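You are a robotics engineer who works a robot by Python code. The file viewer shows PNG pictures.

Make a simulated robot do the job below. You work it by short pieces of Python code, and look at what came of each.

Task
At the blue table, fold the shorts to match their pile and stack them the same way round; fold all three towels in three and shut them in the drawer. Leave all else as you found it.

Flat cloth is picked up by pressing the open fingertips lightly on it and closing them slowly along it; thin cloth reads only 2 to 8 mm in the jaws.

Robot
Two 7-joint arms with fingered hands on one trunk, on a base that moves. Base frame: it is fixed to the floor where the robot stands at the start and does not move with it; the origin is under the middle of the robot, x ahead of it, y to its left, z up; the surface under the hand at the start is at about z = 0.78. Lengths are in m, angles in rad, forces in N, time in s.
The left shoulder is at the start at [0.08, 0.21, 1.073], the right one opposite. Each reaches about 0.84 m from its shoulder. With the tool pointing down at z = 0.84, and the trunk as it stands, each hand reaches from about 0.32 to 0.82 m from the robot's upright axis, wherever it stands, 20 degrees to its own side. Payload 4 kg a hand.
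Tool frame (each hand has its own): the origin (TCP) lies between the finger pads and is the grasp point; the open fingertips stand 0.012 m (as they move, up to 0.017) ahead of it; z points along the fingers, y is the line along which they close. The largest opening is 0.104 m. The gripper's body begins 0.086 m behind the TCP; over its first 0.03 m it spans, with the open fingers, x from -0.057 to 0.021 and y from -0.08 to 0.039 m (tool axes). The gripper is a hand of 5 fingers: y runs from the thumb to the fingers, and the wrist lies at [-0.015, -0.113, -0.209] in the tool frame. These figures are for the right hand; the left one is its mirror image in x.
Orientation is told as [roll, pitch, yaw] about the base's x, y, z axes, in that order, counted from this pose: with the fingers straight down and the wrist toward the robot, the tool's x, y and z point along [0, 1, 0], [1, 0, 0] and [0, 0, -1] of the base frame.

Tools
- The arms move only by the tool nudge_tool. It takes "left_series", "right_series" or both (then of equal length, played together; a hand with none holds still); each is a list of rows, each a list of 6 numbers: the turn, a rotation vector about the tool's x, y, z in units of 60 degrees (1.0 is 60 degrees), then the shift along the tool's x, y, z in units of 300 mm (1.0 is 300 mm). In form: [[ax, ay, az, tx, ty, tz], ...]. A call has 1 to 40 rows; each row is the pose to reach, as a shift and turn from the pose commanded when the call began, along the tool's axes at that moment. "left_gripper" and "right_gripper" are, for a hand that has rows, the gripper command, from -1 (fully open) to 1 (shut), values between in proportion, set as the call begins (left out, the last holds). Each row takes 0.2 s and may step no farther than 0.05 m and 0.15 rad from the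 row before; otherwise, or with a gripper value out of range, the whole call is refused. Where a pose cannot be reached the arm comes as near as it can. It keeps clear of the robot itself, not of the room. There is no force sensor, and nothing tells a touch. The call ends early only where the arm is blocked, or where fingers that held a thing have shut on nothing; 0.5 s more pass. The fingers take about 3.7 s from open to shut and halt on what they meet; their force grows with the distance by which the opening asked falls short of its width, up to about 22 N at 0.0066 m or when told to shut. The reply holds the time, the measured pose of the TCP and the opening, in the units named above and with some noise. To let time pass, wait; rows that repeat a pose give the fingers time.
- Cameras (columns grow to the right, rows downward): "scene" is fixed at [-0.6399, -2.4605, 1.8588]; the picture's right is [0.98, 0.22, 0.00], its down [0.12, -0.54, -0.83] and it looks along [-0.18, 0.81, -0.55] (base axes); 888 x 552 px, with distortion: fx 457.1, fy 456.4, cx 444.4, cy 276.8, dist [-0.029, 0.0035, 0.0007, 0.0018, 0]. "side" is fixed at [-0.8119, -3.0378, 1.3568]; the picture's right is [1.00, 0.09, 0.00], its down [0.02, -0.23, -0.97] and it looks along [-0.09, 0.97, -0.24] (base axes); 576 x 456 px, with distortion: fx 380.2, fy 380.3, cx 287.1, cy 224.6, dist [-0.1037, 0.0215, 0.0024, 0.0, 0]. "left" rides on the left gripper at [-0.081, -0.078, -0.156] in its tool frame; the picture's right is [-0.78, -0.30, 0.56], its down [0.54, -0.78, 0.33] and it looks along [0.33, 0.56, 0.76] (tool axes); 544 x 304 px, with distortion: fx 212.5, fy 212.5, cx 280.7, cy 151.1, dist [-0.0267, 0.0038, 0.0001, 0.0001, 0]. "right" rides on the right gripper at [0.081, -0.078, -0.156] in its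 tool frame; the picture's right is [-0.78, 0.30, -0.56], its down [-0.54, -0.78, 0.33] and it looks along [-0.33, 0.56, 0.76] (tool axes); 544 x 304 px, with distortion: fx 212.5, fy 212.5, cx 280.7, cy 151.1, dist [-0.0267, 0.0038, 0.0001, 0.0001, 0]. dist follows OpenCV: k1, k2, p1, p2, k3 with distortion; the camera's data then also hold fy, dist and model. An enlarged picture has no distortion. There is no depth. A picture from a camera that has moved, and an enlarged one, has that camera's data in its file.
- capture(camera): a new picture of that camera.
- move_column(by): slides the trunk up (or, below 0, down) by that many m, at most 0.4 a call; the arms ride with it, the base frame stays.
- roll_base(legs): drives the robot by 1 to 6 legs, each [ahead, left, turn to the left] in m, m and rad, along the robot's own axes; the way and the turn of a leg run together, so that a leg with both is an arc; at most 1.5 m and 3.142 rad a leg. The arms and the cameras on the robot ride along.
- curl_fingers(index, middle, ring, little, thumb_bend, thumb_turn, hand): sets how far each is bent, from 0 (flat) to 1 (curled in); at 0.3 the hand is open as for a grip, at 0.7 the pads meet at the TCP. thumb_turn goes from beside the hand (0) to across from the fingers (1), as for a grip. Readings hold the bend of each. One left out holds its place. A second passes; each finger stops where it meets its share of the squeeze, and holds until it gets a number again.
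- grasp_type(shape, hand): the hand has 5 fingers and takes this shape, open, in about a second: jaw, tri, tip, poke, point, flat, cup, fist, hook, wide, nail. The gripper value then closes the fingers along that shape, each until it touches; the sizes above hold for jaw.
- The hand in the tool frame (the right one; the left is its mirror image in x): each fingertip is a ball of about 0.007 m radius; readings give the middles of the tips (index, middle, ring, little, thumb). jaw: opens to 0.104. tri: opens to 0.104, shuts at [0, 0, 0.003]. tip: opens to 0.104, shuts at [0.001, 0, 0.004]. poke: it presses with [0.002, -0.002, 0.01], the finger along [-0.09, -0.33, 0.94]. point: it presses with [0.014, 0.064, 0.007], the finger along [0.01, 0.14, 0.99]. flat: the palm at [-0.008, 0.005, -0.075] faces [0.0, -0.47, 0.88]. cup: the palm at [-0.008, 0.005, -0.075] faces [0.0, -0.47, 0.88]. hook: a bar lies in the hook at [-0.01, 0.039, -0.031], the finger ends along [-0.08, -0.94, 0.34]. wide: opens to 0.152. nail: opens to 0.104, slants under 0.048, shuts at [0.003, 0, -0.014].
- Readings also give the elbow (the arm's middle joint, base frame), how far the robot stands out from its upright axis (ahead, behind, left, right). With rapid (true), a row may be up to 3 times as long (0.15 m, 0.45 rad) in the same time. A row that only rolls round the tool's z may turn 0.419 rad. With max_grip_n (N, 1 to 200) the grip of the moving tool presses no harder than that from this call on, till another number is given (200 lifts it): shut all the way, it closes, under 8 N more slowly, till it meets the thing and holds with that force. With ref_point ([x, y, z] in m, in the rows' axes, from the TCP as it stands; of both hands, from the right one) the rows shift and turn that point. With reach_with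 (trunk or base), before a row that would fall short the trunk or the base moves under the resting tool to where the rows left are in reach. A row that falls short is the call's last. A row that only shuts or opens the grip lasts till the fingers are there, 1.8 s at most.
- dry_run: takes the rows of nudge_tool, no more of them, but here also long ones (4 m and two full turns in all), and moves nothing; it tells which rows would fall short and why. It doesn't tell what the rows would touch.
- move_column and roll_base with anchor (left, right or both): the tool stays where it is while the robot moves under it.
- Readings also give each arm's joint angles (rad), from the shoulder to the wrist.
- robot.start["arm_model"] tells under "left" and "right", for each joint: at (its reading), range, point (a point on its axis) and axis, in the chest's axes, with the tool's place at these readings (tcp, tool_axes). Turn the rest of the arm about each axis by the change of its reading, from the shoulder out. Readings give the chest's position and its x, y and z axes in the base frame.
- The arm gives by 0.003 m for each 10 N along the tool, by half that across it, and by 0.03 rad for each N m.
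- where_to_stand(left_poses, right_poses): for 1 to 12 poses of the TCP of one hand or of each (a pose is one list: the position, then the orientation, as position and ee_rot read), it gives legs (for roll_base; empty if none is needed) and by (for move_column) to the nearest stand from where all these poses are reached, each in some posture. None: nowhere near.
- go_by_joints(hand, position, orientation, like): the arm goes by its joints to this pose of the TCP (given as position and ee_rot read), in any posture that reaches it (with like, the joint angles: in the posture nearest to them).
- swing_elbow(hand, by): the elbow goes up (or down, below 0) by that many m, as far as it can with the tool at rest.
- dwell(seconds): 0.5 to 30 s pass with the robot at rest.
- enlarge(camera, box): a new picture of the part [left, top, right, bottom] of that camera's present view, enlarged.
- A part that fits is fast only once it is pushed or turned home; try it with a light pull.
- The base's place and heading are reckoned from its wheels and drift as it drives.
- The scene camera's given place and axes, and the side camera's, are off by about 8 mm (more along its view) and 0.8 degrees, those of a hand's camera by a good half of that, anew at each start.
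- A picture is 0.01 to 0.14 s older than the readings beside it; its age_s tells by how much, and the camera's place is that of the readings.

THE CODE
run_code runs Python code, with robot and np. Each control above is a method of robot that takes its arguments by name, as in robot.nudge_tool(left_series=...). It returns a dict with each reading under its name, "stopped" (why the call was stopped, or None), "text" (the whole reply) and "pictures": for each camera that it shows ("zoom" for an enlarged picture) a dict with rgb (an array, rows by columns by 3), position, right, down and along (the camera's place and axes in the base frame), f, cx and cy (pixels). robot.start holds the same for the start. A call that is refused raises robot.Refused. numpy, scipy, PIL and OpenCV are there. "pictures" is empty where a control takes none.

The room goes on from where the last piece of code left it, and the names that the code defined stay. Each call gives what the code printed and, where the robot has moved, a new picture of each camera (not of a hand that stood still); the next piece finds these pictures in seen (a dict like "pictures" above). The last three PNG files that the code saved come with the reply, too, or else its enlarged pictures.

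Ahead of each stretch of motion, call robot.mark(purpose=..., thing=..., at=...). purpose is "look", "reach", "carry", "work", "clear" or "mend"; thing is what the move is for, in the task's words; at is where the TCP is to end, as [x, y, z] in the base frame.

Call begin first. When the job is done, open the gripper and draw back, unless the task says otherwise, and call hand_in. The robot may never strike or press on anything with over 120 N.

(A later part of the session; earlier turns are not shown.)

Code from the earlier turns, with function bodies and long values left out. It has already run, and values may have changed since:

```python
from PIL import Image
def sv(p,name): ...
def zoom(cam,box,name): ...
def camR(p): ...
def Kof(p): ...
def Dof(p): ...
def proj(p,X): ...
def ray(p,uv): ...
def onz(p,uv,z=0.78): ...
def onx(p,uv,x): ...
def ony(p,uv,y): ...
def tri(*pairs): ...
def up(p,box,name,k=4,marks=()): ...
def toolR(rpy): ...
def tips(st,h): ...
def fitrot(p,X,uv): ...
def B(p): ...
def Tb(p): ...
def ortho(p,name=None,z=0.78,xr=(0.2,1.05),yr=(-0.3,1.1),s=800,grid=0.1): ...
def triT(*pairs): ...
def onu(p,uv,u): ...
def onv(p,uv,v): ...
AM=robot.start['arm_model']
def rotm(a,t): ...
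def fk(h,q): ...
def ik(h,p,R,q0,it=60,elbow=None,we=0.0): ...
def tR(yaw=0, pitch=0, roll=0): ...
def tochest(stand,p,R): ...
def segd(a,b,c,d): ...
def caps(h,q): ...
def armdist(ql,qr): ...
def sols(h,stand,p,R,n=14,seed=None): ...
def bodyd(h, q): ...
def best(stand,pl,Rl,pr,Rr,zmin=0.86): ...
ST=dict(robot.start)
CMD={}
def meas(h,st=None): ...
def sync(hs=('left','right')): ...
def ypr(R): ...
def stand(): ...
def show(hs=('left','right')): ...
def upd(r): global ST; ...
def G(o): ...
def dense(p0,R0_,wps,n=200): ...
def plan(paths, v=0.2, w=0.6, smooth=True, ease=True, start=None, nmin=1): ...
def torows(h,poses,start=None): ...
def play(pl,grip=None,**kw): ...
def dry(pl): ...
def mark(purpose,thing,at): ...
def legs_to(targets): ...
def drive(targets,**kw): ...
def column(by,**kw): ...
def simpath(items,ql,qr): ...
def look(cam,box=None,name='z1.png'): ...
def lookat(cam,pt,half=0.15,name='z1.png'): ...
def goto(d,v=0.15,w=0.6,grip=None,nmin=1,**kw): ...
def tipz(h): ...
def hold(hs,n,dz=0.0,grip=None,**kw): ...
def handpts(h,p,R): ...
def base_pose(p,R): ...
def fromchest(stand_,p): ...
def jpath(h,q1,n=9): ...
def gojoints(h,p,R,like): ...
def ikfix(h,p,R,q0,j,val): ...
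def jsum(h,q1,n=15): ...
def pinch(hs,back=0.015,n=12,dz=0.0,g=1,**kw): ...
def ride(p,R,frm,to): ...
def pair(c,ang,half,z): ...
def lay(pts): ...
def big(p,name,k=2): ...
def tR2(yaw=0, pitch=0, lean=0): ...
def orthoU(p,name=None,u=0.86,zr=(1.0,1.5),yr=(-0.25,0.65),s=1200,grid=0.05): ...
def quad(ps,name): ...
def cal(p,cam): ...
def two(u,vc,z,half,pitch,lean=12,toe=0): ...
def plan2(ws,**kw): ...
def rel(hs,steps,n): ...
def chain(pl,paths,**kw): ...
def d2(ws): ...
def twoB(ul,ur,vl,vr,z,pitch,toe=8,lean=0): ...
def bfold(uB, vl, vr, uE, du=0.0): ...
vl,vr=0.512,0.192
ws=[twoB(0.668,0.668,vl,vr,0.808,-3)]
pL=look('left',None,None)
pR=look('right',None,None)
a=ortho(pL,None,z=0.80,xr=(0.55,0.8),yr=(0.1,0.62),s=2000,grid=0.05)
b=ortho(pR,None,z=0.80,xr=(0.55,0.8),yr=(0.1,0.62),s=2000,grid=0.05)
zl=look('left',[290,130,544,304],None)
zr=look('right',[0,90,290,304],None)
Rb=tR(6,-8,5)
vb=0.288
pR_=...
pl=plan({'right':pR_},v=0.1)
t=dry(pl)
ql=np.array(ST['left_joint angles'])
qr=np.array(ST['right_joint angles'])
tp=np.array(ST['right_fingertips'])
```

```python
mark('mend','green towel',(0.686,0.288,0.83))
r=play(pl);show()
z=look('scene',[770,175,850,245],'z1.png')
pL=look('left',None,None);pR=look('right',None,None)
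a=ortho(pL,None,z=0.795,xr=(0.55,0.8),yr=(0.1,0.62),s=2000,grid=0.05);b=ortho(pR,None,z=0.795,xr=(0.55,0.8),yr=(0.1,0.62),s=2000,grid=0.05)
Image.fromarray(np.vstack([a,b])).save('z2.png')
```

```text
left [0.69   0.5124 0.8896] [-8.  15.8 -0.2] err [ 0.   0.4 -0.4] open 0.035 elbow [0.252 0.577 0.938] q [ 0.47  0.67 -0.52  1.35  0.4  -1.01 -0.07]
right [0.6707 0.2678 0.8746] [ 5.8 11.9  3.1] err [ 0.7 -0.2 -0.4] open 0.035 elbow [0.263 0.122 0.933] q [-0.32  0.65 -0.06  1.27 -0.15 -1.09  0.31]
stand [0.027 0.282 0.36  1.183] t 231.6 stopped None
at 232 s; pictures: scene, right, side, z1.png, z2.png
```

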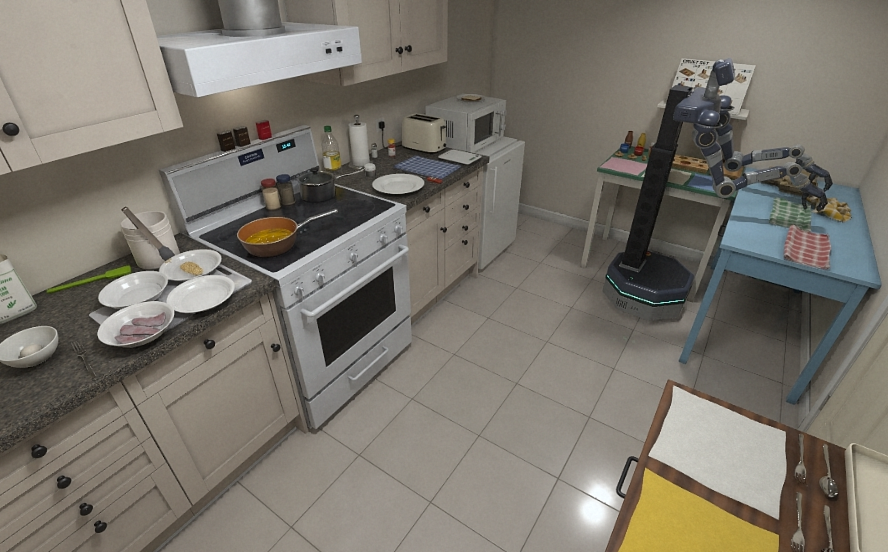

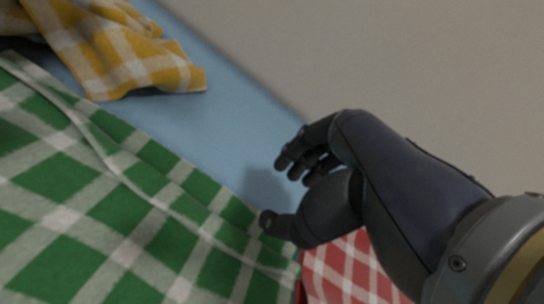

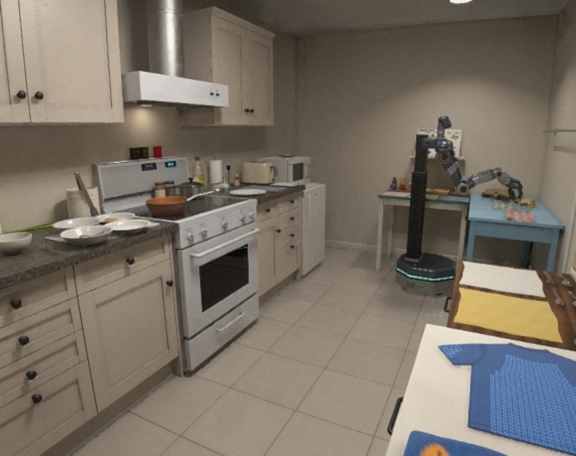

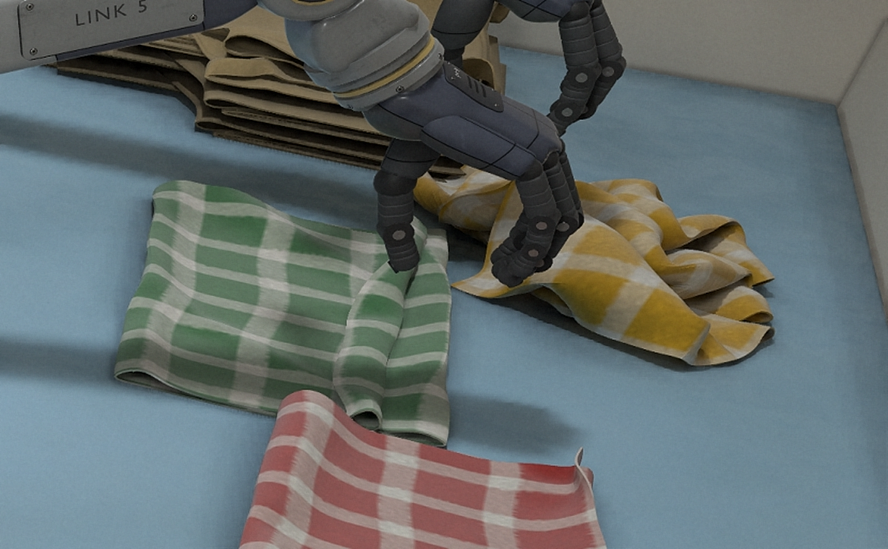

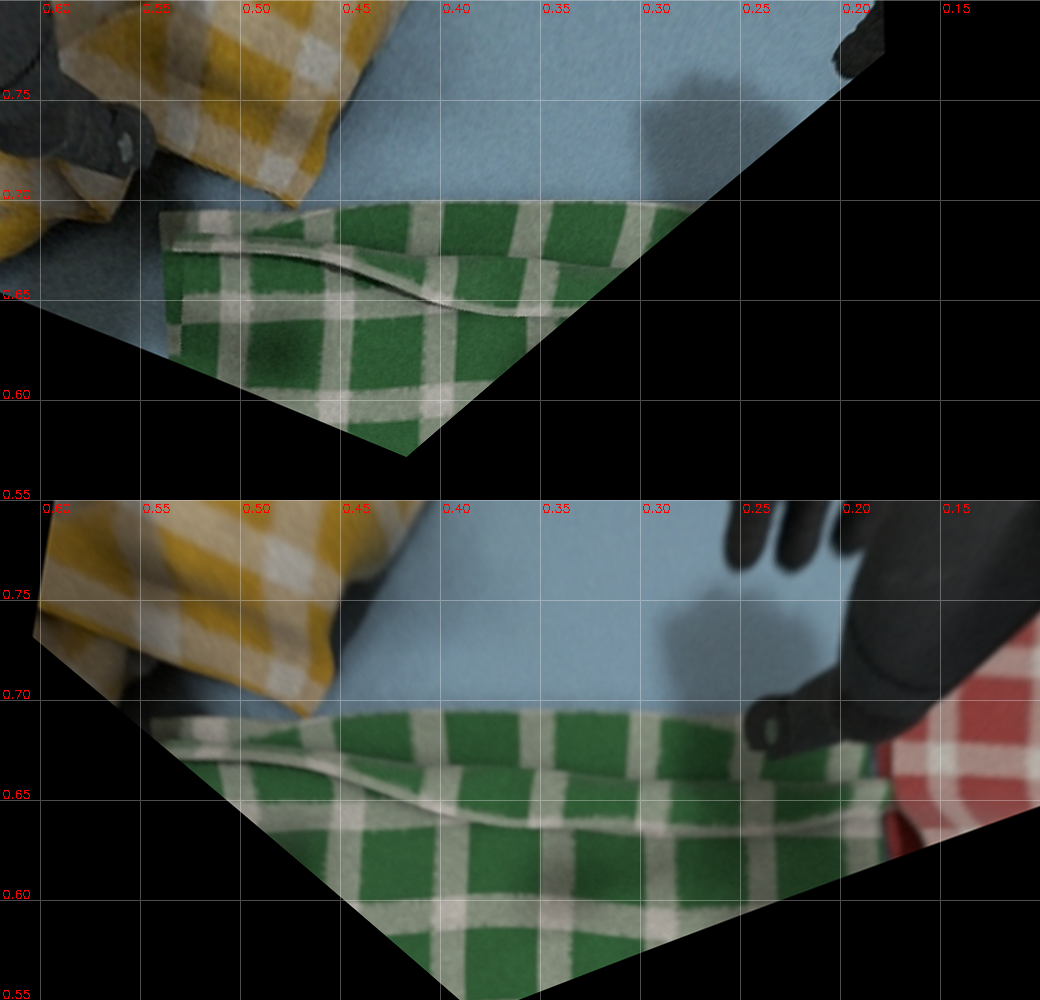

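```python
print(np.round(AM['right']['range'],2))
ql=np.array(ST['left_joint angles']);qr=np.array(ST['right_joint angles'])
S0=stand()
for S1 in [(-0.17,0.26,0,S0[3]),(-0.22,0.26,0,S0[3]),(-0.28,0.26,0,S0[3])]:
    print(S1)
    pl_,Rl=ride(*CMD['left'],S0,S1);pr_,Rr=ride(*CMD['right'],S0,S1)
    items=[(S1,pl_,Rl,pr_,Rr)]
    for p,pt in [((0.30,0.18,0.85),30),((0.25,0.14,0.78),45),((0.27,0.13,0.73),55),((0.32,0.13,0.695),55),((0.22,0.13,0.695),55),((0.12,0.13,0.695),55),((0.03,0.13,0.695),55)]:
        items.append((S1,pl_,Rl,np.array(p),tR(0,pt,0)))
    simpath(items,ql,qr)
```

```text
[[-1.87  1.87]
 [-1.15  2.16]
 [-2.57  2.57]
 [ 0.03  2.57]
 [-2.86  2.86]
 [-2.01  2.01]
 [-3.    3.  ]]
(-0.17, 0.26, 0, 1.1833)
[0.49 0.49 0.89] [0.47 0.24 0.88] err 0.000 0.000 arm 0.060 body 0.264 elz 0.94 0.93 [ 0.5  0.7 -0.5  1.3  0.4 -1.  -0.1] [-0.3  0.7 -0.1  1.3 -0.1 -1.1  0.3]
[0.49 0.49 0.89] [0.3  0.18 0.85] err 0.000 0.000 arm 0.201 body 0.264 elz 0.94 0.89 [ 0.5  0.7 -0.5  1.3  0.4 -1.  -0.1] [-0.4 -0.2 -0.1  1.9 -0.7 -0.8  0.7]
[0.49 0.49 0.89] [0.25 0.14 0.78] err 0.000 0.000 arm 0.262 body 0.264 elz 0.94 0.93 [ 0.5  0.7 -0.5  1.3  0.4 -1.  -0.1] [-0.3 -0.5 -0.1  1.7 -2.  -0.5  2. ]
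[0.49 0.49 0.89] [0.27 0.13 0.73] err 0.000 0.000 arm 0.300 body 0.264 elz 0.94 0.91 [ 0.5  0.7 -0.5  1.3  0.4 -1.  -0.1] [-0.6 -0.3  0.1  1.3 -2.3 -0.8  2.5]
[0.49 0.49 0.89] [0.32 0.13 0.7 ] err 0.000 0.000 arm 0.300 body 0.264 elz 0.94 0.89 [ 0.5  0.7 -0.5  1.3  0.4 -1.  -0.1] [-0.7 -0.2  0.2  1.1 -2.5 -0.8  2.7]
[0.49 0.49 0.89] [0.22 0.13 0.7 ] err 0.000 0.000 arm 0.300 body 0.264 elz 0.94 0.91 [ 0.5  0.7 -0.5  1.3  0.4 -1.  -0.1] [-0.7 -0.4  0.   1.2 -2.3 -1.   2.6]
[0.49 0.49 0.89] [0.12 0.13 0.7 ] err 0.000 0.000 arm 0.300 body 0.264 elz 0.94 0.94 [ 0.5  0.7 -0.5  1.3  0.4 -1.  -0.1] [-0.7 -0.6 -0.2  1.2 -2.2 -1.3  2.5]
[0.49 0.49 0.89] [0.03 0.13 0.7 ] err 0.000 0.000 arm 0.300 body 0.264 elz 0.94 0.96 [ 0.5  0.7 -0.5  1.3  0.4 -1.  -0.1] [-0.6 -0.7 -0.5  1.2 -2.2 -1.5  2.5]
(-0.22, 0.26, 0, 1.1833)
[0.44 0.49 0.89] [0.42 0.24 0.88] err 0.000 0.000 arm 0.060 body 0.264 elz 0.94 0.93 [ 0.5  0.7 -0.5  1.3  0.4 -1.  -0.1] [-0.3  0.7 -0.1  1.3 -0.1 -1.1  0.3]
[0.44 0.49 0.89] [0.3  0.18 0.85] err 0.000 0.000 arm 0.180 body 0.264 elz 0.94 0.88 [ 0.5  0.7 -0.5  1.3  0.4 -1.  -0.1] [-0.3 -0.  -0.1  1.8 -0.6 -0.8  0.6]
[0.44 0.49 0.89] [0.25 0.14 0.78] err 0.000 0.000 arm 0.269 body 0.264 elz 0.94 0.91 [ 0.5  0.7 -0.5  1.3  0.4 -1.  -0.1] [-0.2 -0.3 -0.1  1.6 -1.9 -0.4  1.9]
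[0.44 0.49 0.89] [0.27 0.13 0.73] err 0.000 0.000 arm 0.300 body 0.264 elz 0.94 0.89 [ 0.5  0.7 -0.5  1.3  0.4 -1.  -0.1] [-0.5 -0.2  0.1  1.2 -2.5 -0.7  2.6]
[0.44 0.49 0.89] [0.32 0.13 0.7 ] err 0.000 0.000 arm 0.300 body 0.264 elz 0.94 0.88 [ 0.5  0.7 -0.5  1.3  0.4 -1.  -0.1] [-0.6  0.   0.3  0.9 -2.7 -0.7  2.8]
[0.44 0.49 0.89] [0.22 0.13 0.7 ] err 0.000 0.000 arm 0.300 body 0.264 elz 0.94 0.90 [ 0.5  0.7 -0.5  1.3  0.4 -1.  -0.1] [-0.7 -0.3  0.1  1.1 -2.4 -0.9  2.6]
[0.44 0.49 0.89] [0.12 0.13 0.7 ] err 0.000 0.000 arm 0.300 body 0.264 elz 0.94 0.93 [ 0.5  0.7 -0.5  1.3  0.4 -1.  -0.1] [-0.7 -0.5 -0.1  1.2 -2.2 -1.1  2.5]
[0.44 0.49 0.89] [0.03 0.13 0.7 ] err 0.000 0.000 arm 0.300 body 0.264 elz 0.94 0.95 [ 0.5  0.7 -0.5  1.3  0.4 -1.  -0.1] [-0.6 -0.6 -0.3  1.2 -2.2 -1.4  2.5]
(-0.28, 0.26, 0, 1.1833)
[0.38 0.49 0.89] [0.36 0.24 0.88] err 0.000 0.000 arm 0.060 body 0.264 elz 0.94 0.93 [ 0.5  0.7 -0.5  1.3  0.4 -1.  -0.1] [-0.3  0.7 -0.1  1.3 -0.1 -1.1  0.3]
[0.38 0.49 0.89] [0.3  0.18 0.85] err 0.000 0.000 arm 0.145 body 0.264 elz 0.94 0.88 [ 0.5  0.7 -0.5  1.3  0.4 -1.  -0.1] [-0.3  0.2 -0.1  1.6 -0.5 -0.7  0.6]
[0.38 0.49 0.89] [0.25 0.14 0.78] err 0.000 0.000 arm 0.262 body 0.264 elz 0.94 0.89 [ 0.5  0.7 -0.5  1.3  0.4 -1.  -0.1] [-0.2 -0.1 -0.1  1.5 -1.8 -0.3  1.8]
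[0.38 0.49 0.89] [0.27 0.13 0.73] err 0.000 0.000 arm 0.300 body 0.264 elz 0.94 0.88 [ 0.5  0.7 -0.5  1.3  0.4 -1.  -0.1] [-0.5 -0.   0.2  1.1 -2.6 -0.6  2.7]
[0.38 0.49 0.89] [0.32 0.13 0.7 ] err 0.000 0.000 arm 0.300 body 0.264 elz 0.94 0.89 [ 0.5  0.7 -0.5  1.3  0.4 -1.  -0.1] [-0.2  0.2 -0.1  0.7 -2.8 -0.7  2.9]
[0.38 0.49 0.89] [0.22 0.13 0.7 ] err 0.000 0.000 arm 0.300 body 0.264 elz 0.94 0.89 [ 0.5  0.7 -0.5  1.3  0.4 -1.  -0.1] [-0.2 -0.1 -0.1  1.  -2.7 -0.7  2.8]
[0.38 0.49 0.89] [0.12 0.13 0.7 ] err 0.000 0.000 arm 0.300 body 0.264 elz 0.94 0.91 [ 0.5  0.7 -0.5  1.3  0.4 -1.  -0.1] [-0.3 -0.4 -0.2  1.2 -2.6 -0.9  2.7]
[0.38 0.49 0.89] [0.03 0.13 0.7 ] err 0.000 0.000 arm 0.300 body 0.264 elz 0.94 0.94 [ 0.5  0.7 -0.5  1.3  0.4 -1.  -0.1] [-0.3 -0.6 -0.2  1.2 -2.6 -1.1  2.7]
at 232 s; pictures: none, as the robot has not moved
```

```python
ps=look('scene',[560,140,780,330],'z1.png')
p0=look('scene',None,None)
print('leg foot',Tb(onz(p0,(585,265),0.0)).round(3),Tb(onz(p0,(692,299),0.0)).round(3))
for S1 in [(-0.2,0.325,0,S0[3])]:
    print(S1)
    pl_,Rl=ride(*CMD['left'],S0,S1);pr_,Rr=ride(*CMD['right'],S0,S1)
    wp=[((0.33,0.17,0.86),tR(0,25,0)),((0.25,0.13,0.80),tR(0,38,0)),((0.26,0.13,0.73),tR(0,50,0)),((0.32,0.13,0.695),tR(0,52,0)),((0.04,0.13,0.695),tR(0,52,0))]
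    pl=plan({'right':wp},start={'right':(pr_,Rr)},smooth=False,v=0.2)
    simpath([(S1,pl_,Rl,p,R) for p,R in pl['right']],ql,qr)
```

```text
leg foot [-0.452  0.499  0.   ] [0.308 0.488 0.   ]
(-0.2, 0.325, 0, 1.1833)
[0.46 0.55 0.89] [0.43 0.29 0.87] err 0.000 0.000 arm 0.075 body 0.264 elz 0.94 0.92 [ 0.5  0.7 -0.5  1.3  0.4 -1.  -0.1] [-0.3  0.6 -0.1  1.4 -0.2 -1.1  0.3]
[0.46 0.55 0.89] [0.41 0.26 0.87] err 0.000 0.000 arm 0.108 body 0.264 elz 0.94 0.90 [ 0.5  0.7 -0.5  1.3  0.4 -1.  -0.1] [-0.3  0.4 -0.1  1.5 -0.2 -1.1  0.3]
[0.46 0.55 0.89] [0.38 0.23 0.87] err 0.000 0.000 arm 0.144 body 0.264 elz 0.94 0.89 [ 0.5  0.7 -0.5  1.3  0.4 -1.  -0.1] [-0.2  0.3 -0.   1.7 -0.2 -1.   0.3]
[0.46 0.55 0.89] [0.36 0.2  0.86] err 0.000 0.000 arm 0.182 body 0.264 elz 0.94 0.88 [ 0.5  0.7 -0.5  1.3  0.4 -1.  -0.1] [-0.2  0.2 -0.   1.8 -0.2 -0.9  0.2]
[0.46 0.55 0.89] [0.33 0.17 0.86] err 0.000 0.000 arm 0.219 body 0.264 elz 0.94 0.88 [ 0.5  0.7 -0.5  1.3  0.4 -1.  -0.1] [-0.2  0.  -0.   1.9 -0.2 -0.8  0.2]
[0.46 0.55 0.89] [0.3  0.16 0.84] err 0.000 0.000 arm 0.259 body 0.264 elz 0.94 0.89 [ 0.5  0.7 -0.5  1.3  0.4 -1.  -0.1] [-0.1 -0.2  0.   1.9 -0.2 -0.6  0.2]
[0.46 0.55 0.89] [0.27 0.14 0.82] err 0.000 0.000 arm 0.300 body 0.264 elz 0.94 0.91 [ 0.5  0.7 -0.5  1.3  0.4 -1.  -0.1] [-0.1 -0.3  0.   1.9 -0.2 -0.3  0.2]
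[0.46 0.55 0.89] [0.25 0.13 0.79] err 0.000 0.000 arm 0.300 body 0.264 elz 0.94 0.92 [ 0.5  0.7 -0.5  1.3  0.4 -1.  -0.1] [-0.  -0.4  0.   1.8 -0.3 -0.   0.3]
[0.46 0.55 0.89] [0.26 0.13 0.75] err 0.000 0.000 arm 0.299 body 0.264 elz 0.94 0.92 [ 0.5  0.7 -0.5  1.3  0.4 -1.  -0.1] [ 0.2 -0.4 -0.1  1.6 -0.3  0.3  0.2]
[0.46 0.55 0.89] [0.27 0.13 0.72] err 0.000 0.000 arm 0.298 body 0.264 elz 0.94 0.90 [ 0.5  0.7 -0.5  1.3  0.4 -1.  -0.1] [ 0.3 -0.3 -0.2  1.3 -0.3  0.5  0.2]
[0.46 0.55 0.89] [0.31 0.13 0.7 ] err 0.000 0.000 arm 0.299 body 0.264 elz 0.94 0.89 [ 0.5  0.7 -0.5  1.3  0.4 -1.  -0.1] [ 0.3 -0.2 -0.2  1.2 -0.2  0.6  0.1]
[0.46 0.55 0.89] [0.3  0.13 0.7 ] err 0.000 0.000 arm 0.299 body 0.264 elz 0.94 0.89 [ 0.5  0.7 -0.5  1.3  0.4 -1.  -0.1] [ 0.3 -0.2 -0.2  1.1 -0.2  0.6  0.1]
[0.46 0.55 0.89] [0.26 0.13 0.7 ] err 0.000 0.000 arm 0.298 body 0.264 elz 0.94 0.90 [ 0.5  0.7 -0.5  1.3  0.4 -1.  -0.1] [ 0.3 -0.3 -0.2  1.2 -0.3  0.7  0.2]
[0.46 0.55 0.89] [0.22 0.13 0.7 ] err 0.000 0.000 arm 0.297 body 0.264 elz 0.94 0.92 [ 0.5  0.7 -0.5  1.3  0.4 -1.  -0.1] [ 0.3 -0.4 -0.1  1.3 -0.3  0.7  0.2]
[0.46 0.55 0.89] [0.18 0.13 0.7 ] err 0.000 0.000 arm 0.296 body 0.264 elz 0.94 0.93 [ 0.5  0.7 -0.5  1.3  0.4 -1.  -0.1] [ 0.3 -0.5 -0.1  1.3 -0.3  0.8  0.2]
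[0.46 0.55 0.89] [0.14 0.13 0.7 ] err 0.000 0.000 arm 0.295 body 0.264 elz 0.94 0.95 [ 0.5  0.7 -0.5  1.3  0.4 -1.  -0.1] [ 0.3 -0.6 -0.   1.3 -0.3  0.9  0.2]
[0.46 0.55 0.89] [0.1  0.13 0.7 ] err 0.000 0.000 arm 0.294 body 0.264 elz 0.94 0.96 [ 0.5  0.7 -0.5  1.3  0.4 -1.  -0.1] [ 0.2 -0.7  0.   1.3 -0.3  0.9  0.2]
[0.46 0.55 0.89] [0.06 0.13 0.7 ] err 0.000 0.000 arm 0.294 body 0.264 elz 0.94 0.98 [ 0.5  0.7 -0.5  1.3  0.4 -1.  -0.1] [ 0.2 -0.8  0.   1.3 -0.3  1.   0.2]
[0.46 0.55 0.89] [0.04 0.13 0.7 ] err 0.000 0.000 arm 0.294 body 0.264 elz 0.94 0.99 [ 0.5  0.7 -0.5  1.3  0.4 -1.  -0.1] [ 0.2 -0.8  0.1  1.3 -0.3  1.1  0.2]
at 232 s; pictures: z1.png
```

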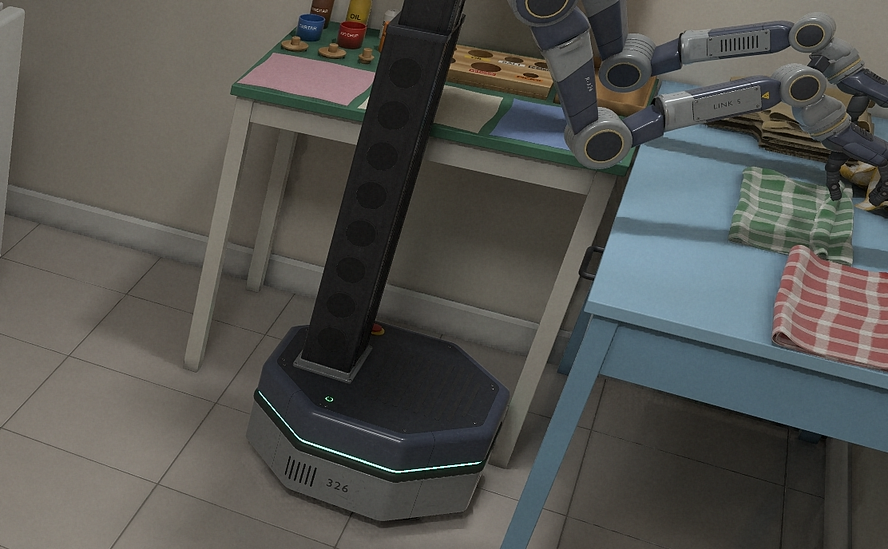

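```python
S1=(-0.16,0.275,0,S0[3])
pl_,Rl=ride(*CMD['left'],S0,S1);pr_,Rr=ride(*CMD['right'],S0,S1)
for yw in [0,8]:
    wp=[((0.37,0.17,0.865),tR(yw,22,0)),((0.27,0.125,0.83),tR(yw,33,0)),((0.245,0.115,0.78),tR(yw,43,0)),((0.265,0.12,0.73),tR(yw,50,0)),((0.32,0.12,0.695),tR(yw*0.5,52,0)),((0.04,0.12,0.695),tR(yw*0.5,52,0))]
    pl=plan({'right':wp},start={'right':(pr_,Rr)},smooth=False,v=0.2)
    print(yw)
    simpath([(S1,pl_,Rl,p,R) for p,R in pl['right']],ql,qr)
```

```text
0
[0.5  0.5  0.89] [0.47 0.25 0.87] err 0.000 0.000 arm 0.072 body 0.264 elz 0.94 0.92 [ 0.5  0.7 -0.5  1.3  0.4 -1.  -0.1] [-0.3  0.6 -0.1  1.4 -0.2 -1.1  0.3]
[0.5  0.5  0.89] [0.44 0.22 0.87] err 0.000 0.000 arm 0.102 body 0.264 elz 0.94 0.90 [ 0.5  0.7 -0.5  1.3  0.4 -1.  -0.1] [-0.3  0.4 -0.1  1.5 -0.2 -1.1  0.3]
[0.5  0.5  0.89] [0.4  0.2  0.87] err 0.000 0.000 arm 0.135 body 0.264 elz 0.94 0.89 [ 0.5  0.7 -0.5  1.3  0.4 -1.  -0.1] [-0.3  0.3 -0.1  1.7 -0.3 -1.   0.3]
[0.5  0.5  0.89] [0.37 0.17 0.87] err 0.000 0.000 arm 0.171 body 0.264 elz 0.94 0.88 [ 0.5  0.7 -0.5  1.3  0.4 -1.  -0.1] [-0.3  0.1 -0.1  1.8 -0.3 -1.   0.4]
[0.5  0.5  0.89] [0.34 0.16 0.85] err 0.000 0.000 arm 0.212 body 0.264 elz 0.94 0.89 [ 0.5  0.7 -0.5  1.3  0.4 -1.  -0.1] [-0.3 -0.1 -0.1  1.9 -0.4 -0.8  0.4]
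[0.5  0.5  0.89] [0.3  0.14 0.84] err 0.000 0.000 arm 0.256 body 0.264 elz 0.94 0.90 [ 0.5  0.7 -0.5  1.3  0.4 -1.  -0.1] [-0.2 -0.3 -0.1  2.  -0.5 -0.7  0.5]
[0.5  0.5  0.89] [0.27 0.12 0.83] err 0.000 0.000 arm 0.274 body 0.264 elz 0.94 0.92 [ 0.5  0.7 -0.5  1.3  0.4 -1.  -0.1] [-0.2 -0.5 -0.1  2.  -0.6 -0.4  0.6]
[0.5  0.5  0.89] [0.25 0.12 0.8 ] err 0.000 0.000 arm 0.289 body 0.264 elz 0.94 0.95 [ 0.5  0.7 -0.5  1.3  0.4 -1.  -0.1] [ 0.4 -0.6 -0.3  1.9 -1.1  0.1  0.9]
[0.5  0.5  0.89] [0.25 0.12 0.76] err 0.000 0.000 arm 0.259 body 0.264 elz 0.94 0.96 [ 0.5  0.7 -0.5  1.3  0.4 -1.  -0.1] [ 0.8 -0.7 -0.4  1.7 -1.   0.5  0.6]
[0.5  0.5  0.89] [0.27 0.12 0.73] err 0.000 0.000 arm 0.256 body 0.264 elz 0.94 0.94 [ 0.5  0.7 -0.5  1.3  0.4 -1.  -0.1] [ 0.9 -0.6 -0.4  1.4 -0.9  0.7  0.5]
[0.5  0.5  0.89] [0.3  0.12 0.7 ] err 0.000 0.000 arm 0.265 body 0.264 elz 0.94 0.92 [ 0.5  0.7 -0.5  1.3  0.4 -1.  -0.1] [ 1.1 -0.4 -0.6  1.2 -0.8  0.7  0.4]
[0.5  0.5  0.89] [0.3  0.12 0.7 ] err 0.000 0.000 arm 0.265 body 0.264 elz 0.94 0.92 [ 0.5  0.7 -0.5  1.3  0.4 -1.  -0.1] [ 1.1 -0.4 -0.6  1.2 -0.8  0.8  0.3]
[0.5  0.5  0.89] [0.26 0.12 0.7 ] err 0.000 0.000 arm 0.257 body 0.264 elz 0.94 0.93 [ 0.5  0.7 -0.5  1.3  0.4 -1.  -0.1] [ 1.  -0.5 -0.4  1.2 -0.8  0.8  0.4]
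[0.5  0.5  0.89] [0.22 0.12 0.7 ] err 0.000 0.000 arm 0.250 body 0.264 elz 0.94 0.95 [ 0.5  0.7 -0.5  1.3  0.4 -1.  -0.1] [ 0.9 -0.6 -0.3  1.3 -0.9  0.9  0.4]
[0.5  0.5  0.89] [0.18 0.12 0.7 ] err 0.000 0.000 arm 0.244 body 0.264 elz 0.94 0.96 [ 0.5  0.7 -0.5  1.3  0.4 -1.  -0.1] [ 0.8 -0.7 -0.2  1.3 -0.9  1.   0.4]
[0.5  0.5  0.89] [0.14 0.12 0.7 ] err 0.000 0.000 arm 0.240 body 0.264 elz 0.94 0.98 [ 0.5  0.7 -0.5  1.3  0.4 -1.  -0.1] [ 0.8 -0.7 -0.1  1.3 -0.9  1.1  0.4]
[0.5  0.5  0.89] [0.1  0.12 0.7 ] err 0.000 0.000 arm 0.238 body 0.264 elz 0.94 0.99 [ 0.5  0.7 -0.5  1.3  0.4 -1.  -0.1] [ 0.8 -0.8  0.   1.3 -0.8  1.2  0.4]
[0.5  0.5  0.89] [0.06 0.12 0.7 ] err 0.000 0.000 arm 0.239 body 0.264 elz 0.94 1.00 [ 0.5  0.7 -0.5  1.3  0.4 -1.  -0.1] [ 0.7 -0.8  0.1  1.3 -0.8  1.3  0.4]
[0.5  0.5  0.89] [0.04 0.12 0.7 ] err 0.000 0.000 arm 0.239 body 0.264 elz 0.94 1.00 [ 0.5  0.7 -0.5  1.3  0.4 -1.  -0.1] [ 0.7 -0.9  0.2  1.2 -0.8  1.4  0.4]
8
[0.5  0.5  0.89] [0.47 0.25 0.87] err 0.000 0.000 arm 0.075 body 0.264 elz 0.94 0.92 [ 0.5  0.7 -0.5  1.3  0.4 -1.  -0.1] [-0.3  0.6 -0.1  1.4 -0.1 -1.1  0.3]
[0.5  0.5  0.89] [0.44 0.22 0.87] err 0.000 0.000 arm 0.110 body 0.264 elz 0.94 0.90 [ 0.5  0.7 -0.5  1.3  0.4 -1.  -0.1] [-0.3  0.4 -0.1  1.6 -0.1 -1.1  0.2]
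[0.5  0.5  0.89] [0.4  0.2  0.87] err 0.000 0.000 arm 0.150 body 0.264 elz 0.94 0.89 [ 0.5  0.7 -0.5  1.3  0.4 -1.  -0.1] [-0.2  0.3 -0.1  1.7 -0.1 -1.   0.2]
[0.5  0.5  0.89] [0.37 0.17 0.87] err 0.000 0.000 arm 0.192 body 0.264 elz 0.94 0.88 [ 0.5  0.7 -0.5  1.3  0.4 -1.  -0.1] [-0.2  0.1 -0.   1.8 -0.1 -0.9  0.1]
[0.5  0.5  0.89] [0.34 0.16 0.85] err 0.000 0.000 arm 0.234 body 0.264 elz 0.94 0.89 [ 0.5  0.7 -0.5  1.3  0.4 -1.  -0.1] [-0.2 -0.1 -0.   1.9 -0.1 -0.8  0.1]
[0.5  0.5  0.89] [0.3  0.14 0.84] err 0.000 0.000 arm 0.277 body 0.264 elz 0.94 0.90 [ 0.5  0.7 -0.5  1.3  0.4 -1.  -0.1] [-0.2 -0.3 -0.   2.  -0.  -0.6  0. ]
[0.5  0.5  0.89] [0.27 0.12 0.83] err 0.000 0.000 arm 0.293 body 0.264 elz 0.94 0.92 [ 0.5  0.7 -0.5  1.3  0.4 -1.  -0.1] [-0.2 -0.5  0.   2.   0.  -0.3 -0. ]
[0.5  0.5  0.89] [0.25 0.12 0.8 ] err 0.000 0.000 arm 0.300 body 0.264 elz 0.94 0.94 [ 0.5  0.7 -0.5  1.3  0.4 -1.  -0.1] [-0.2 -0.6  0.1  1.9  0.   0.  -0. ]
[0.5  0.5  0.89] [0.25 0.12 0.76] err 0.000 0.000 arm 0.300 body 0.264 elz 0.94 0.94 [ 0.5  0.7 -0.5  1.3  0.4 -1.  -0.1] [-0.2 -0.5  0.1  1.7  0.   0.3 -0. ]
[0.5  0.5  0.89] [0.27 0.12 0.73] err 0.000 0.000 arm 0.300 body 0.264 elz 0.94 0.92 [ 0.5  0.7 -0.5  1.3  0.4 -1.  -0.1] [-0.2 -0.4  0.1  1.4  0.   0.5 -0. ]
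[0.5  0.5  0.89] [0.3  0.12 0.7 ] err 0.000 0.000 arm 0.300 body 0.264 elz 0.94 0.90 [ 0.5  0.7 -0.5  1.3  0.4 -1.  -0.1] [-0.2 -0.3  0.   1.2  0.1  0.6 -0.1]
[0.5  0.5  0.89] [0.3  0.12 0.7 ] err 0.000 0.000 arm 0.300 body 0.264 elz 0.94 0.90 [ 0.5  0.7 -0.5  1.3  0.4 -1.  -0.1] [-0.1 -0.3 -0.   1.2  0.1  0.6 -0.1]
[0.5  0.5  0.89] [0.26 0.12 0.7 ] err 0.000 0.000 arm 0.300 body 0.264 elz 0.94 0.91 [ 0.5  0.7 -0.5  1.3  0.4 -1.  -0.1] [-0.1 -0.4 -0.   1.3  0.1  0.7 -0.1]
[0.5  0.5  0.89] [0.22 0.12 0.7 ] err 0.000 0.000 arm 0.300 body 0.264 elz 0.94 0.93 [ 0.5  0.7 -0.5  1.3  0.4 -1.  -0.1] [-0.1 -0.5 -0.1  1.3  0.1  0.8 -0.1]
[0.5  0.5  0.89] [0.18 0.12 0.7 ] err 0.000 0.000 arm 0.300 body 0.264 elz 0.94 0.95 [ 0.5  0.7 -0.5  1.3  0.4 -1.  -0.1] [-0.1 -0.6 -0.1  1.3  0.1  0.8 -0.1]
[0.5  0.5  0.89] [0.14 0.12 0.7 ] err 0.000 0.000 arm 0.300 body 0.264 elz 0.94 0.96 [ 0.5  0.7 -0.5  1.3  0.4 -1.  -0.1] [-0.1 -0.7 -0.1  1.3  0.1  0.9 -0.1]
[0.5  0.5  0.89] [0.1  0.12 0.7 ] err 0.000 0.000 arm 0.300 body 0.264 elz 0.94 0.98 [ 0.5  0.7 -0.5  1.3  0.4 -1.  -0.1] [-0.1 -0.8 -0.1  1.3  0.1  1.  -0.1]
[0.5  0.5  0.89] [0.06 0.12 0.7 ] err 0.000 0.000 arm 0.300 body 0.264 elz 0.94 1.00 [ 0.5  0.7 -0.5  1.3  0.4 -1.  -0.1] [-0.1 -0.8 -0.1  1.3  0.1  1.1 -0.1]
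[0.5  0.5  0.89] [0.04 0.12 0.7 ] err 0.000 0.000 arm 0.300 body 0.264 elz 0.94 1.00 [ 0.5  0.7 -0.5  1.3  0.4 -1.  -0.1] [-0.1 -0.9 -0.1  1.2  0.1  1.2 -0.1]
at 232 s; pictures: none, as the robot has not moved
```

```python
mark('reach','drawer',(0.258,0.12,0.738))
r=drive([(-0.16,0.275,0.0)]);show()
yw=8
wp=[((0.37,0.17,0.868),tR(yw,22,0)),((0.27,0.125,0.835),tR(yw,33,0)),((0.243,0.113,0.785),tR(yw,43,0)),((0.258,0.114,0.738),tR(yw,51,0))]
pl=plan({'right':wp},v=0.2)
t=dry(pl);print(len(pl['right']),t[:60])
if t.startswith('every') and not r.get('stopped'):
    r=play(pl,grip={'right':G(0.044)});show()
pR=look('right',None,None);pL=look('left',None,None)
quad([pR,pL],'z1.png')
z=look('scene',[690,180,780,250],'z2.png');zs=look('side',[440,190,500,238],'z3.png')
```

```text
left [0.5082 0.5016 0.8893] [-8.3 15.8 -0.2] err [0. 0. 0.] open 0.035 elbow [0.07  0.569 0.937] q [ 0.47  0.67 -0.52  1.35  0.4  -1.01 -0.07]
right [0.4868 0.2574 0.8743] [ 5.5 11.8  3.1] err [0. 0. 0.] open 0.035 elbow [0.079 0.114 0.933] q [-0.32  0.65 -0.06  1.27 -0.15 -1.09  0.31]
stand [-0.157  0.273 -0.16   1.183] t 233.7 stopped None
11 every row is in reach
right fingertips at the last pose, as 
left [0.508  0.5011 0.8898] [-8.3 15.8 -0.2] err [-0.2 -0.5  0.5] open 0.035 elbow [0.071 0.57  0.938] q [ 0.47  0.67 -0.52  1.35  0.4  -1.01 -0.07]
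right [0.257  0.114  0.7385] [ 7.8 51.3  0.2] err [-1.   0.   0.5] open 0.0429 elbow [-0.235  0.035  0.927] q [-0.19 -0.48  0.06  1.48 -0.01  0.55  0.04]
stand [-0.157  0.273 -0.16   1.183] t 236.3 stopped None
tile 544 304
at 236 s; pictures: scene, right, left, side, z1.png, z2.png, z3.png
```

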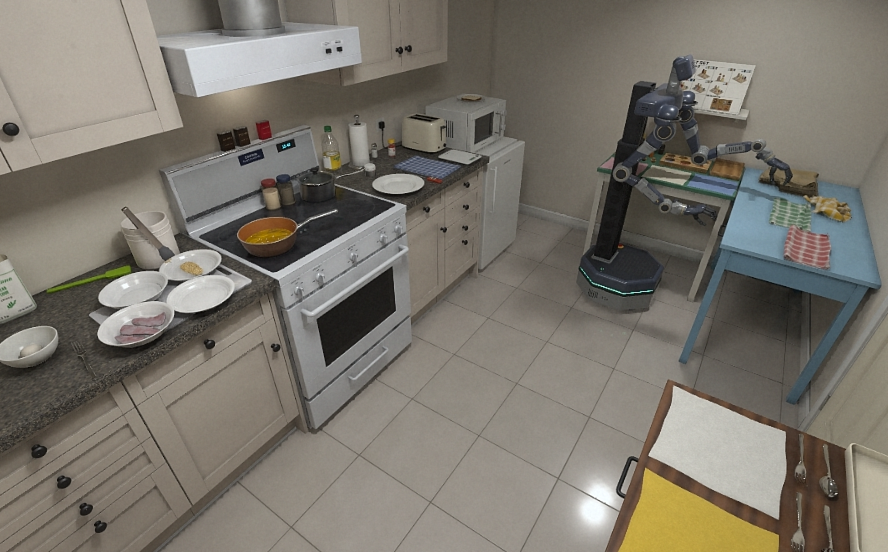

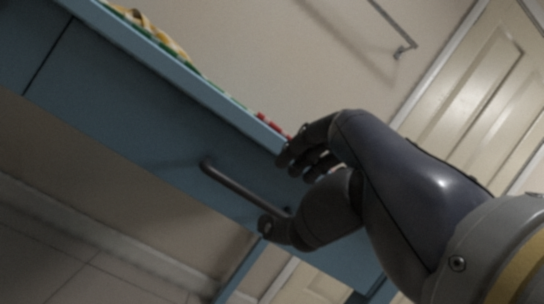

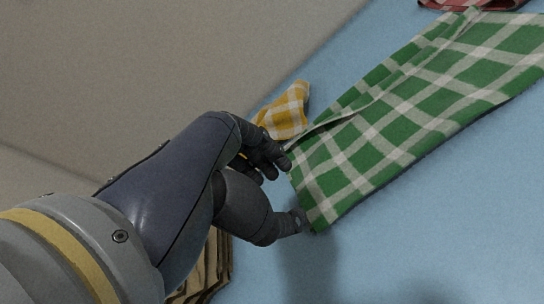

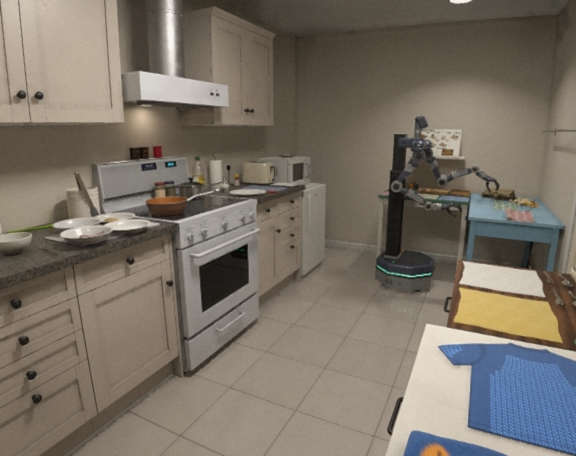

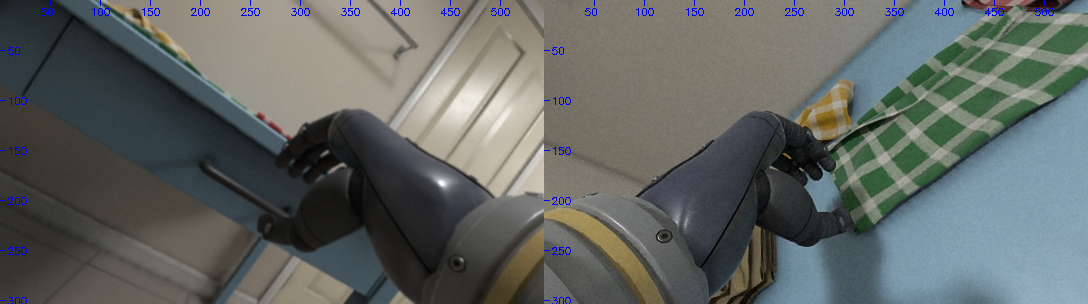

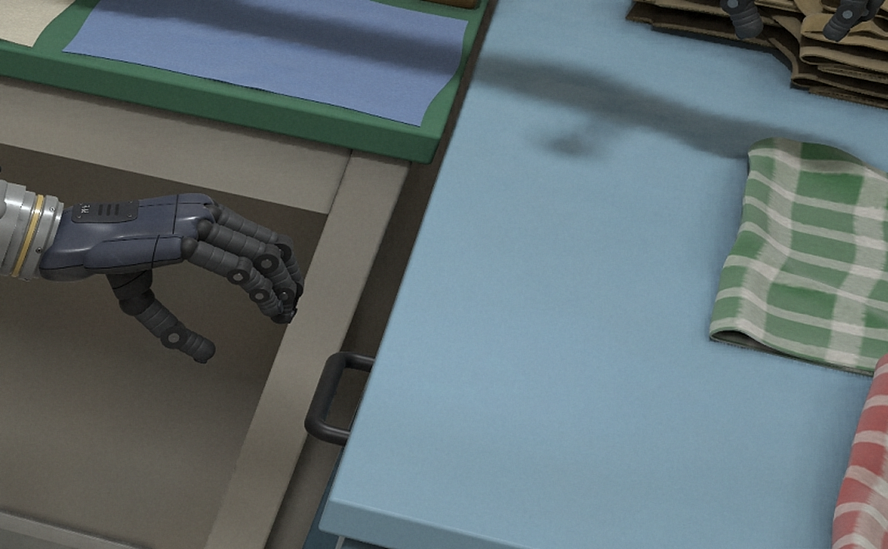

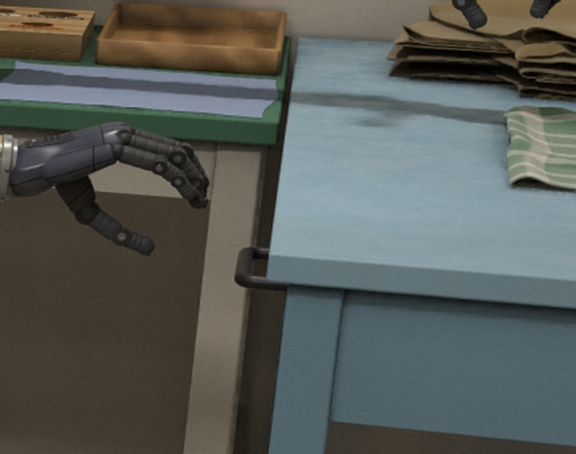

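```python
zr=look('right',[180,130,320,250],'z1.png')
print(zr['rgb'].shape)
T=Tb(tips(ST,'right'));print(T.round(3))
print('thumb in scene',proj(z,B(T[4])).round(1),'side',proj(zs,B(T[4])).round(1),'right',proj(zr,B(T[4])).round(1))
print('index in scene',proj(z,B(T[0])).round(1),'side',proj(zs,B(T[0])).round(1),'right',proj(zr,B(T[0])).round(1))
orthoU(pR,'z2.png',u=0.318,zr=(0.6,0.82),yr=(-0.15,0.45),s=1800,grid=0.05)
orthoU(pR,'z3.png',u=0.36,zr=(0.6,0.82),yr=(-0.15,0.45),s=1800,grid=0.05)
print(Tb(pR['position']))
```

```text
(307, 544, 3)
[[0.277 0.123 0.759]
 [0.279 0.107 0.758]
 [0.28  0.09  0.761]
 [0.273 0.074 0.77 ]
 [0.241 0.112 0.714]]
thumb in scene [205.4 349.4] side [146.8 238.8] right [316.4 236. ]
index in scene [286.6 299.1] side [198.3 190.8] right [353.6  81.2]
[0.07798095 0.17065468 0.7762    ]
at 236 s; pictures: z1.png, z2.png, z3.png
```

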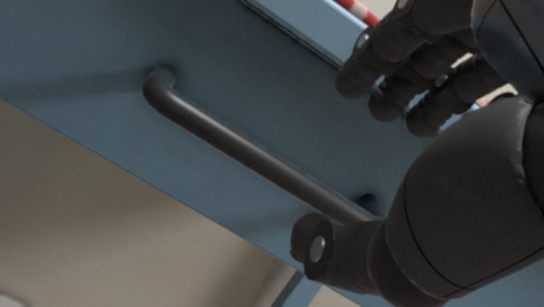

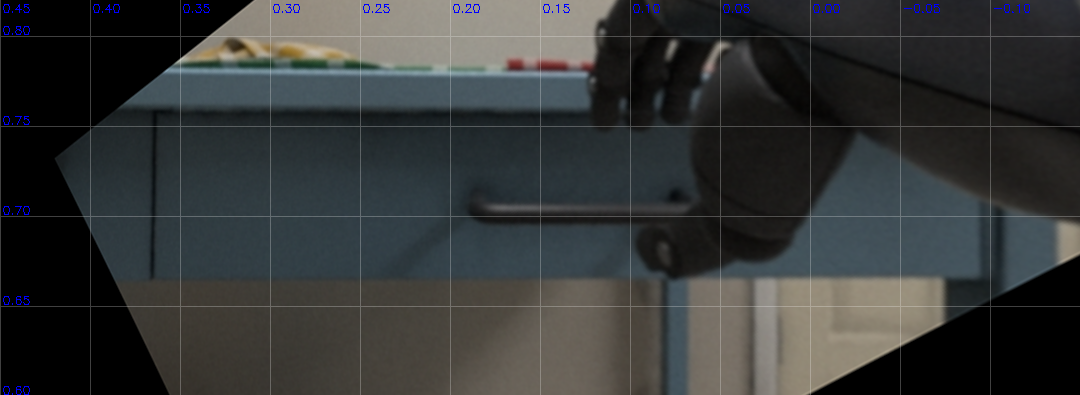

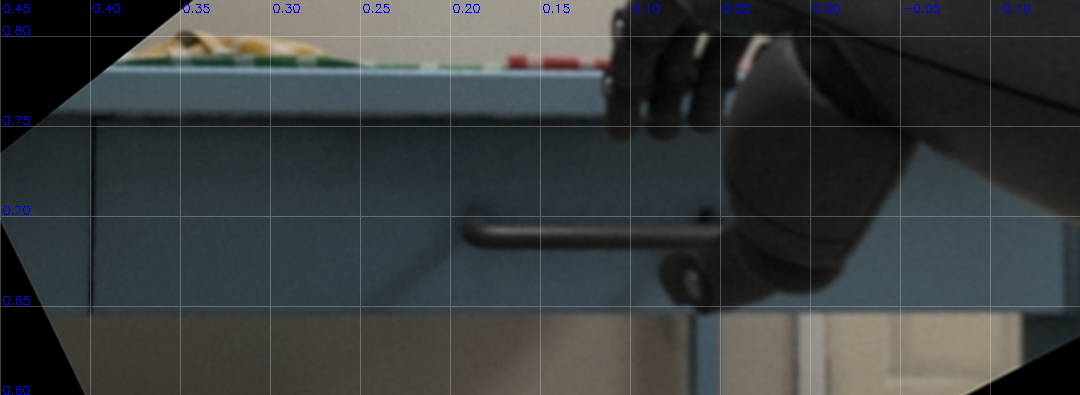

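```python
print('bar',Tb(onz(z,(335,359),0.701)).round(3),Tb(onz(z,(313,424),0.701)).round(3),'side',Tb(onz(zs,(244,252),0.701)).round(3),onv(zs,(241,278),0.06))
print('edge',Tb(onz(z,(373,360),0.7815)).round(3),Tb(onz(z,(345,440),0.7815)).round(3))
print('tri',triT((z,(335,359)),(zr,(157,90))))
Rg=tR(4,60,0)
wp=[((0.285,0.124,0.718),tR(6,58,0)),((0.319,0.13,0.6995),Rg)]
pl=plan({'right':wp},v=0.07)
pl2=chain(pl,{'right':[((0.05,0.13,0.6995),Rg)]})
print(len(pl['right']),dry(pl2)[:200])
ql=np.array(ST['left_joint angles']);qr=np.array(ST['right_joint angles'])
simpath([(stand(),*CMD['left'],p,R) for p,R in pl2['right'][::2]],ql,qr)
```

```text
bar [0.318 0.176 0.701] [0.319 0.061 0.701] side [0.319 0.154 0.701] [0.32  0.06  0.697]
edge [0.338 0.001 0.781] [ 0.338 -0.131  0.781]
tri (array([0.319, 0.182, 0.701]), array([0.0023, 0.0023]))
7 every row is in reach
right fingertips at the last pose, as now bent (base frame): [[0.113, 0.104, 0.723], [0.108, 0.087, 0.723], [0.101, 0.073, 0.725], [0.087, 0.062, 0.734], [0.082, 0.107, 0.673]]
[0.51 0.5  0.89] [0.26 0.12 0.73] err 0.000 0.000 arm 0.300 body 0.264 elz 0.94 0.92 [ 0.5  0.7 -0.5  1.3  0.4 -1.  -0.1] [-0.2 -0.5  0.   1.4 -0.   0.6  0. ]
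[0.51 0.5  0.89] [0.28 0.12 0.72] err 0.000 0.000 arm 0.300 body 0.264 elz 0.94 0.91 [ 0.5  0.7 -0.5  1.3  0.4 -1.  -0.1] [-0.1 -0.3 -0.   1.2  0.   0.7 -0. ]
[0.51 0.5  0.89] [0.3  0.13 0.71] err 0.000 0.000 arm 0.300 body 0.264 elz 0.94 0.90 [ 0.5  0.7 -0.5  1.3  0.4 -1.  -0.1] [-0.1 -0.2 -0.1  1.1  0.1  0.8 -0.1]
[0.51 0.5  0.89] [0.32 0.13 0.7 ] err 0.000 0.000 arm 0.300 body 0.264 elz 0.94 0.89 [ 0.5  0.7 -0.5  1.3  0.4 -1.  -0.1] [-0.1 -0.2 -0.1  1.   0.1  0.9 -0.1]
[0.51 0.5  0.89] [0.26 0.13 0.7 ] err 0.000 0.000 arm 0.300 body 0.264 elz 0.94 0.91 [ 0.5  0.7 -0.5  1.3  0.4 -1.  -0.1] [-0.1 -0.3 -0.1  1.1  0.1  0.9 -0.1]
[0.51 0.5  0.89] [0.18 0.13 0.7 ] err 0.000 0.000 arm 0.300 body 0.264 elz 0.94 0.93 [ 0.5  0.7 -0.5  1.3  0.4 -1.  -0.1] [-0.1 -0.5 -0.1  1.2  0.1  1.1 -0.1]
[0.51 0.5  0.89] [0.11 0.13 0.7 ] err 0.000 0.000 arm 0.300 body 0.264 elz 0.94 0.96 [ 0.5  0.7 -0.5  1.3  0.4 -1.  -0.1] [-0.1 -0.7 -0.1  1.2  0.1  1.2 -0.1]
[0.51 0.5  0.89] [0.05 0.13 0.7 ] err 0.000 0.000 arm 0.300 body 0.264 elz 0.94 0.98 [ 0.5  0.7 -0.5  1.3  0.4 -1.  -0.1] [-0.1 -0.8 -0.2  1.1  0.1  1.4 -0.1]
at 236 s; pictures: scene, side
```

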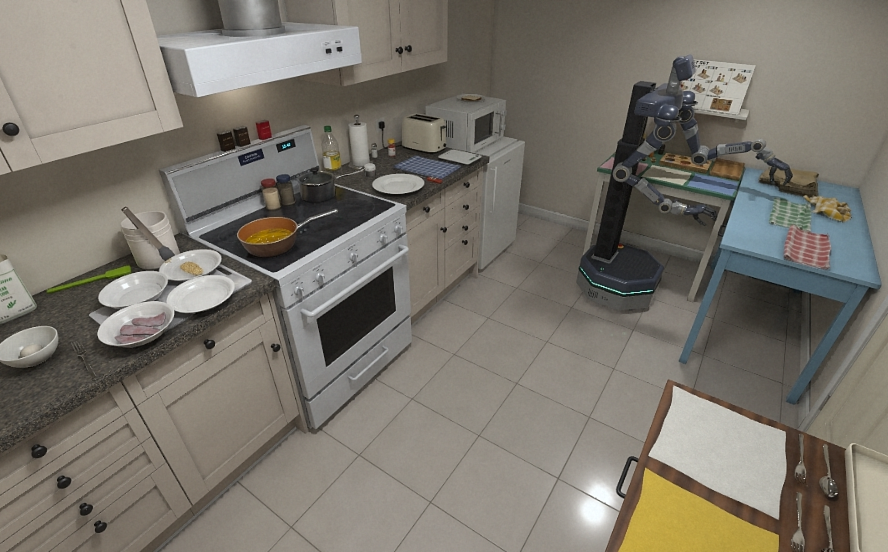

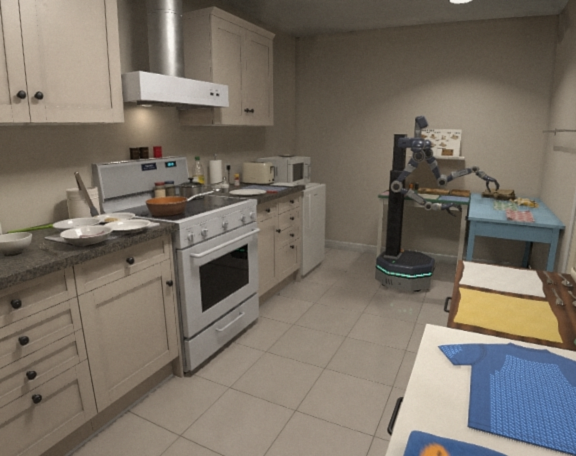

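```python
wp=[((0.285,0.124,0.719),tR(6,58,0)),((0.322,0.131,0.699),Rg)]
pl=plan({'right':wp},v=0.08)
mark('reach','drawer',(0.322,0.131,0.699))
r=play(pl,grip={'right':G(0.036)})
if not r.get('stopped'):
    r=hold(['right'],1,grip={'right':1})
show()
zr=look('right',[180,110,380,250],'z1.png');zs=look('side',[440,190,500,238],'z2.png')
```

```text
left [0.5083 0.5013 0.8896] [-8.3 15.8 -0.2] err [ 0.  -0.3  0.3] open 0.035 elbow [0.071 0.57  0.938] q [ 0.47  0.67 -0.52  1.35  0.4  -1.01 -0.07]
right [0.3232 0.1311 0.6981] [ 4.3 59.8 -0.2] err [ 1.2  0.1 -0.9] open 0.0055 elbow [-0.148  0.057  0.891] q [-0.07 -0.16 -0.1   1.    0.12  0.86 -0.11]
stand [-0.157  0.273 -0.16   1.183] t 240.0 stopped None
at 240 s; pictures: scene, right, side, z1.png, z2.png
```

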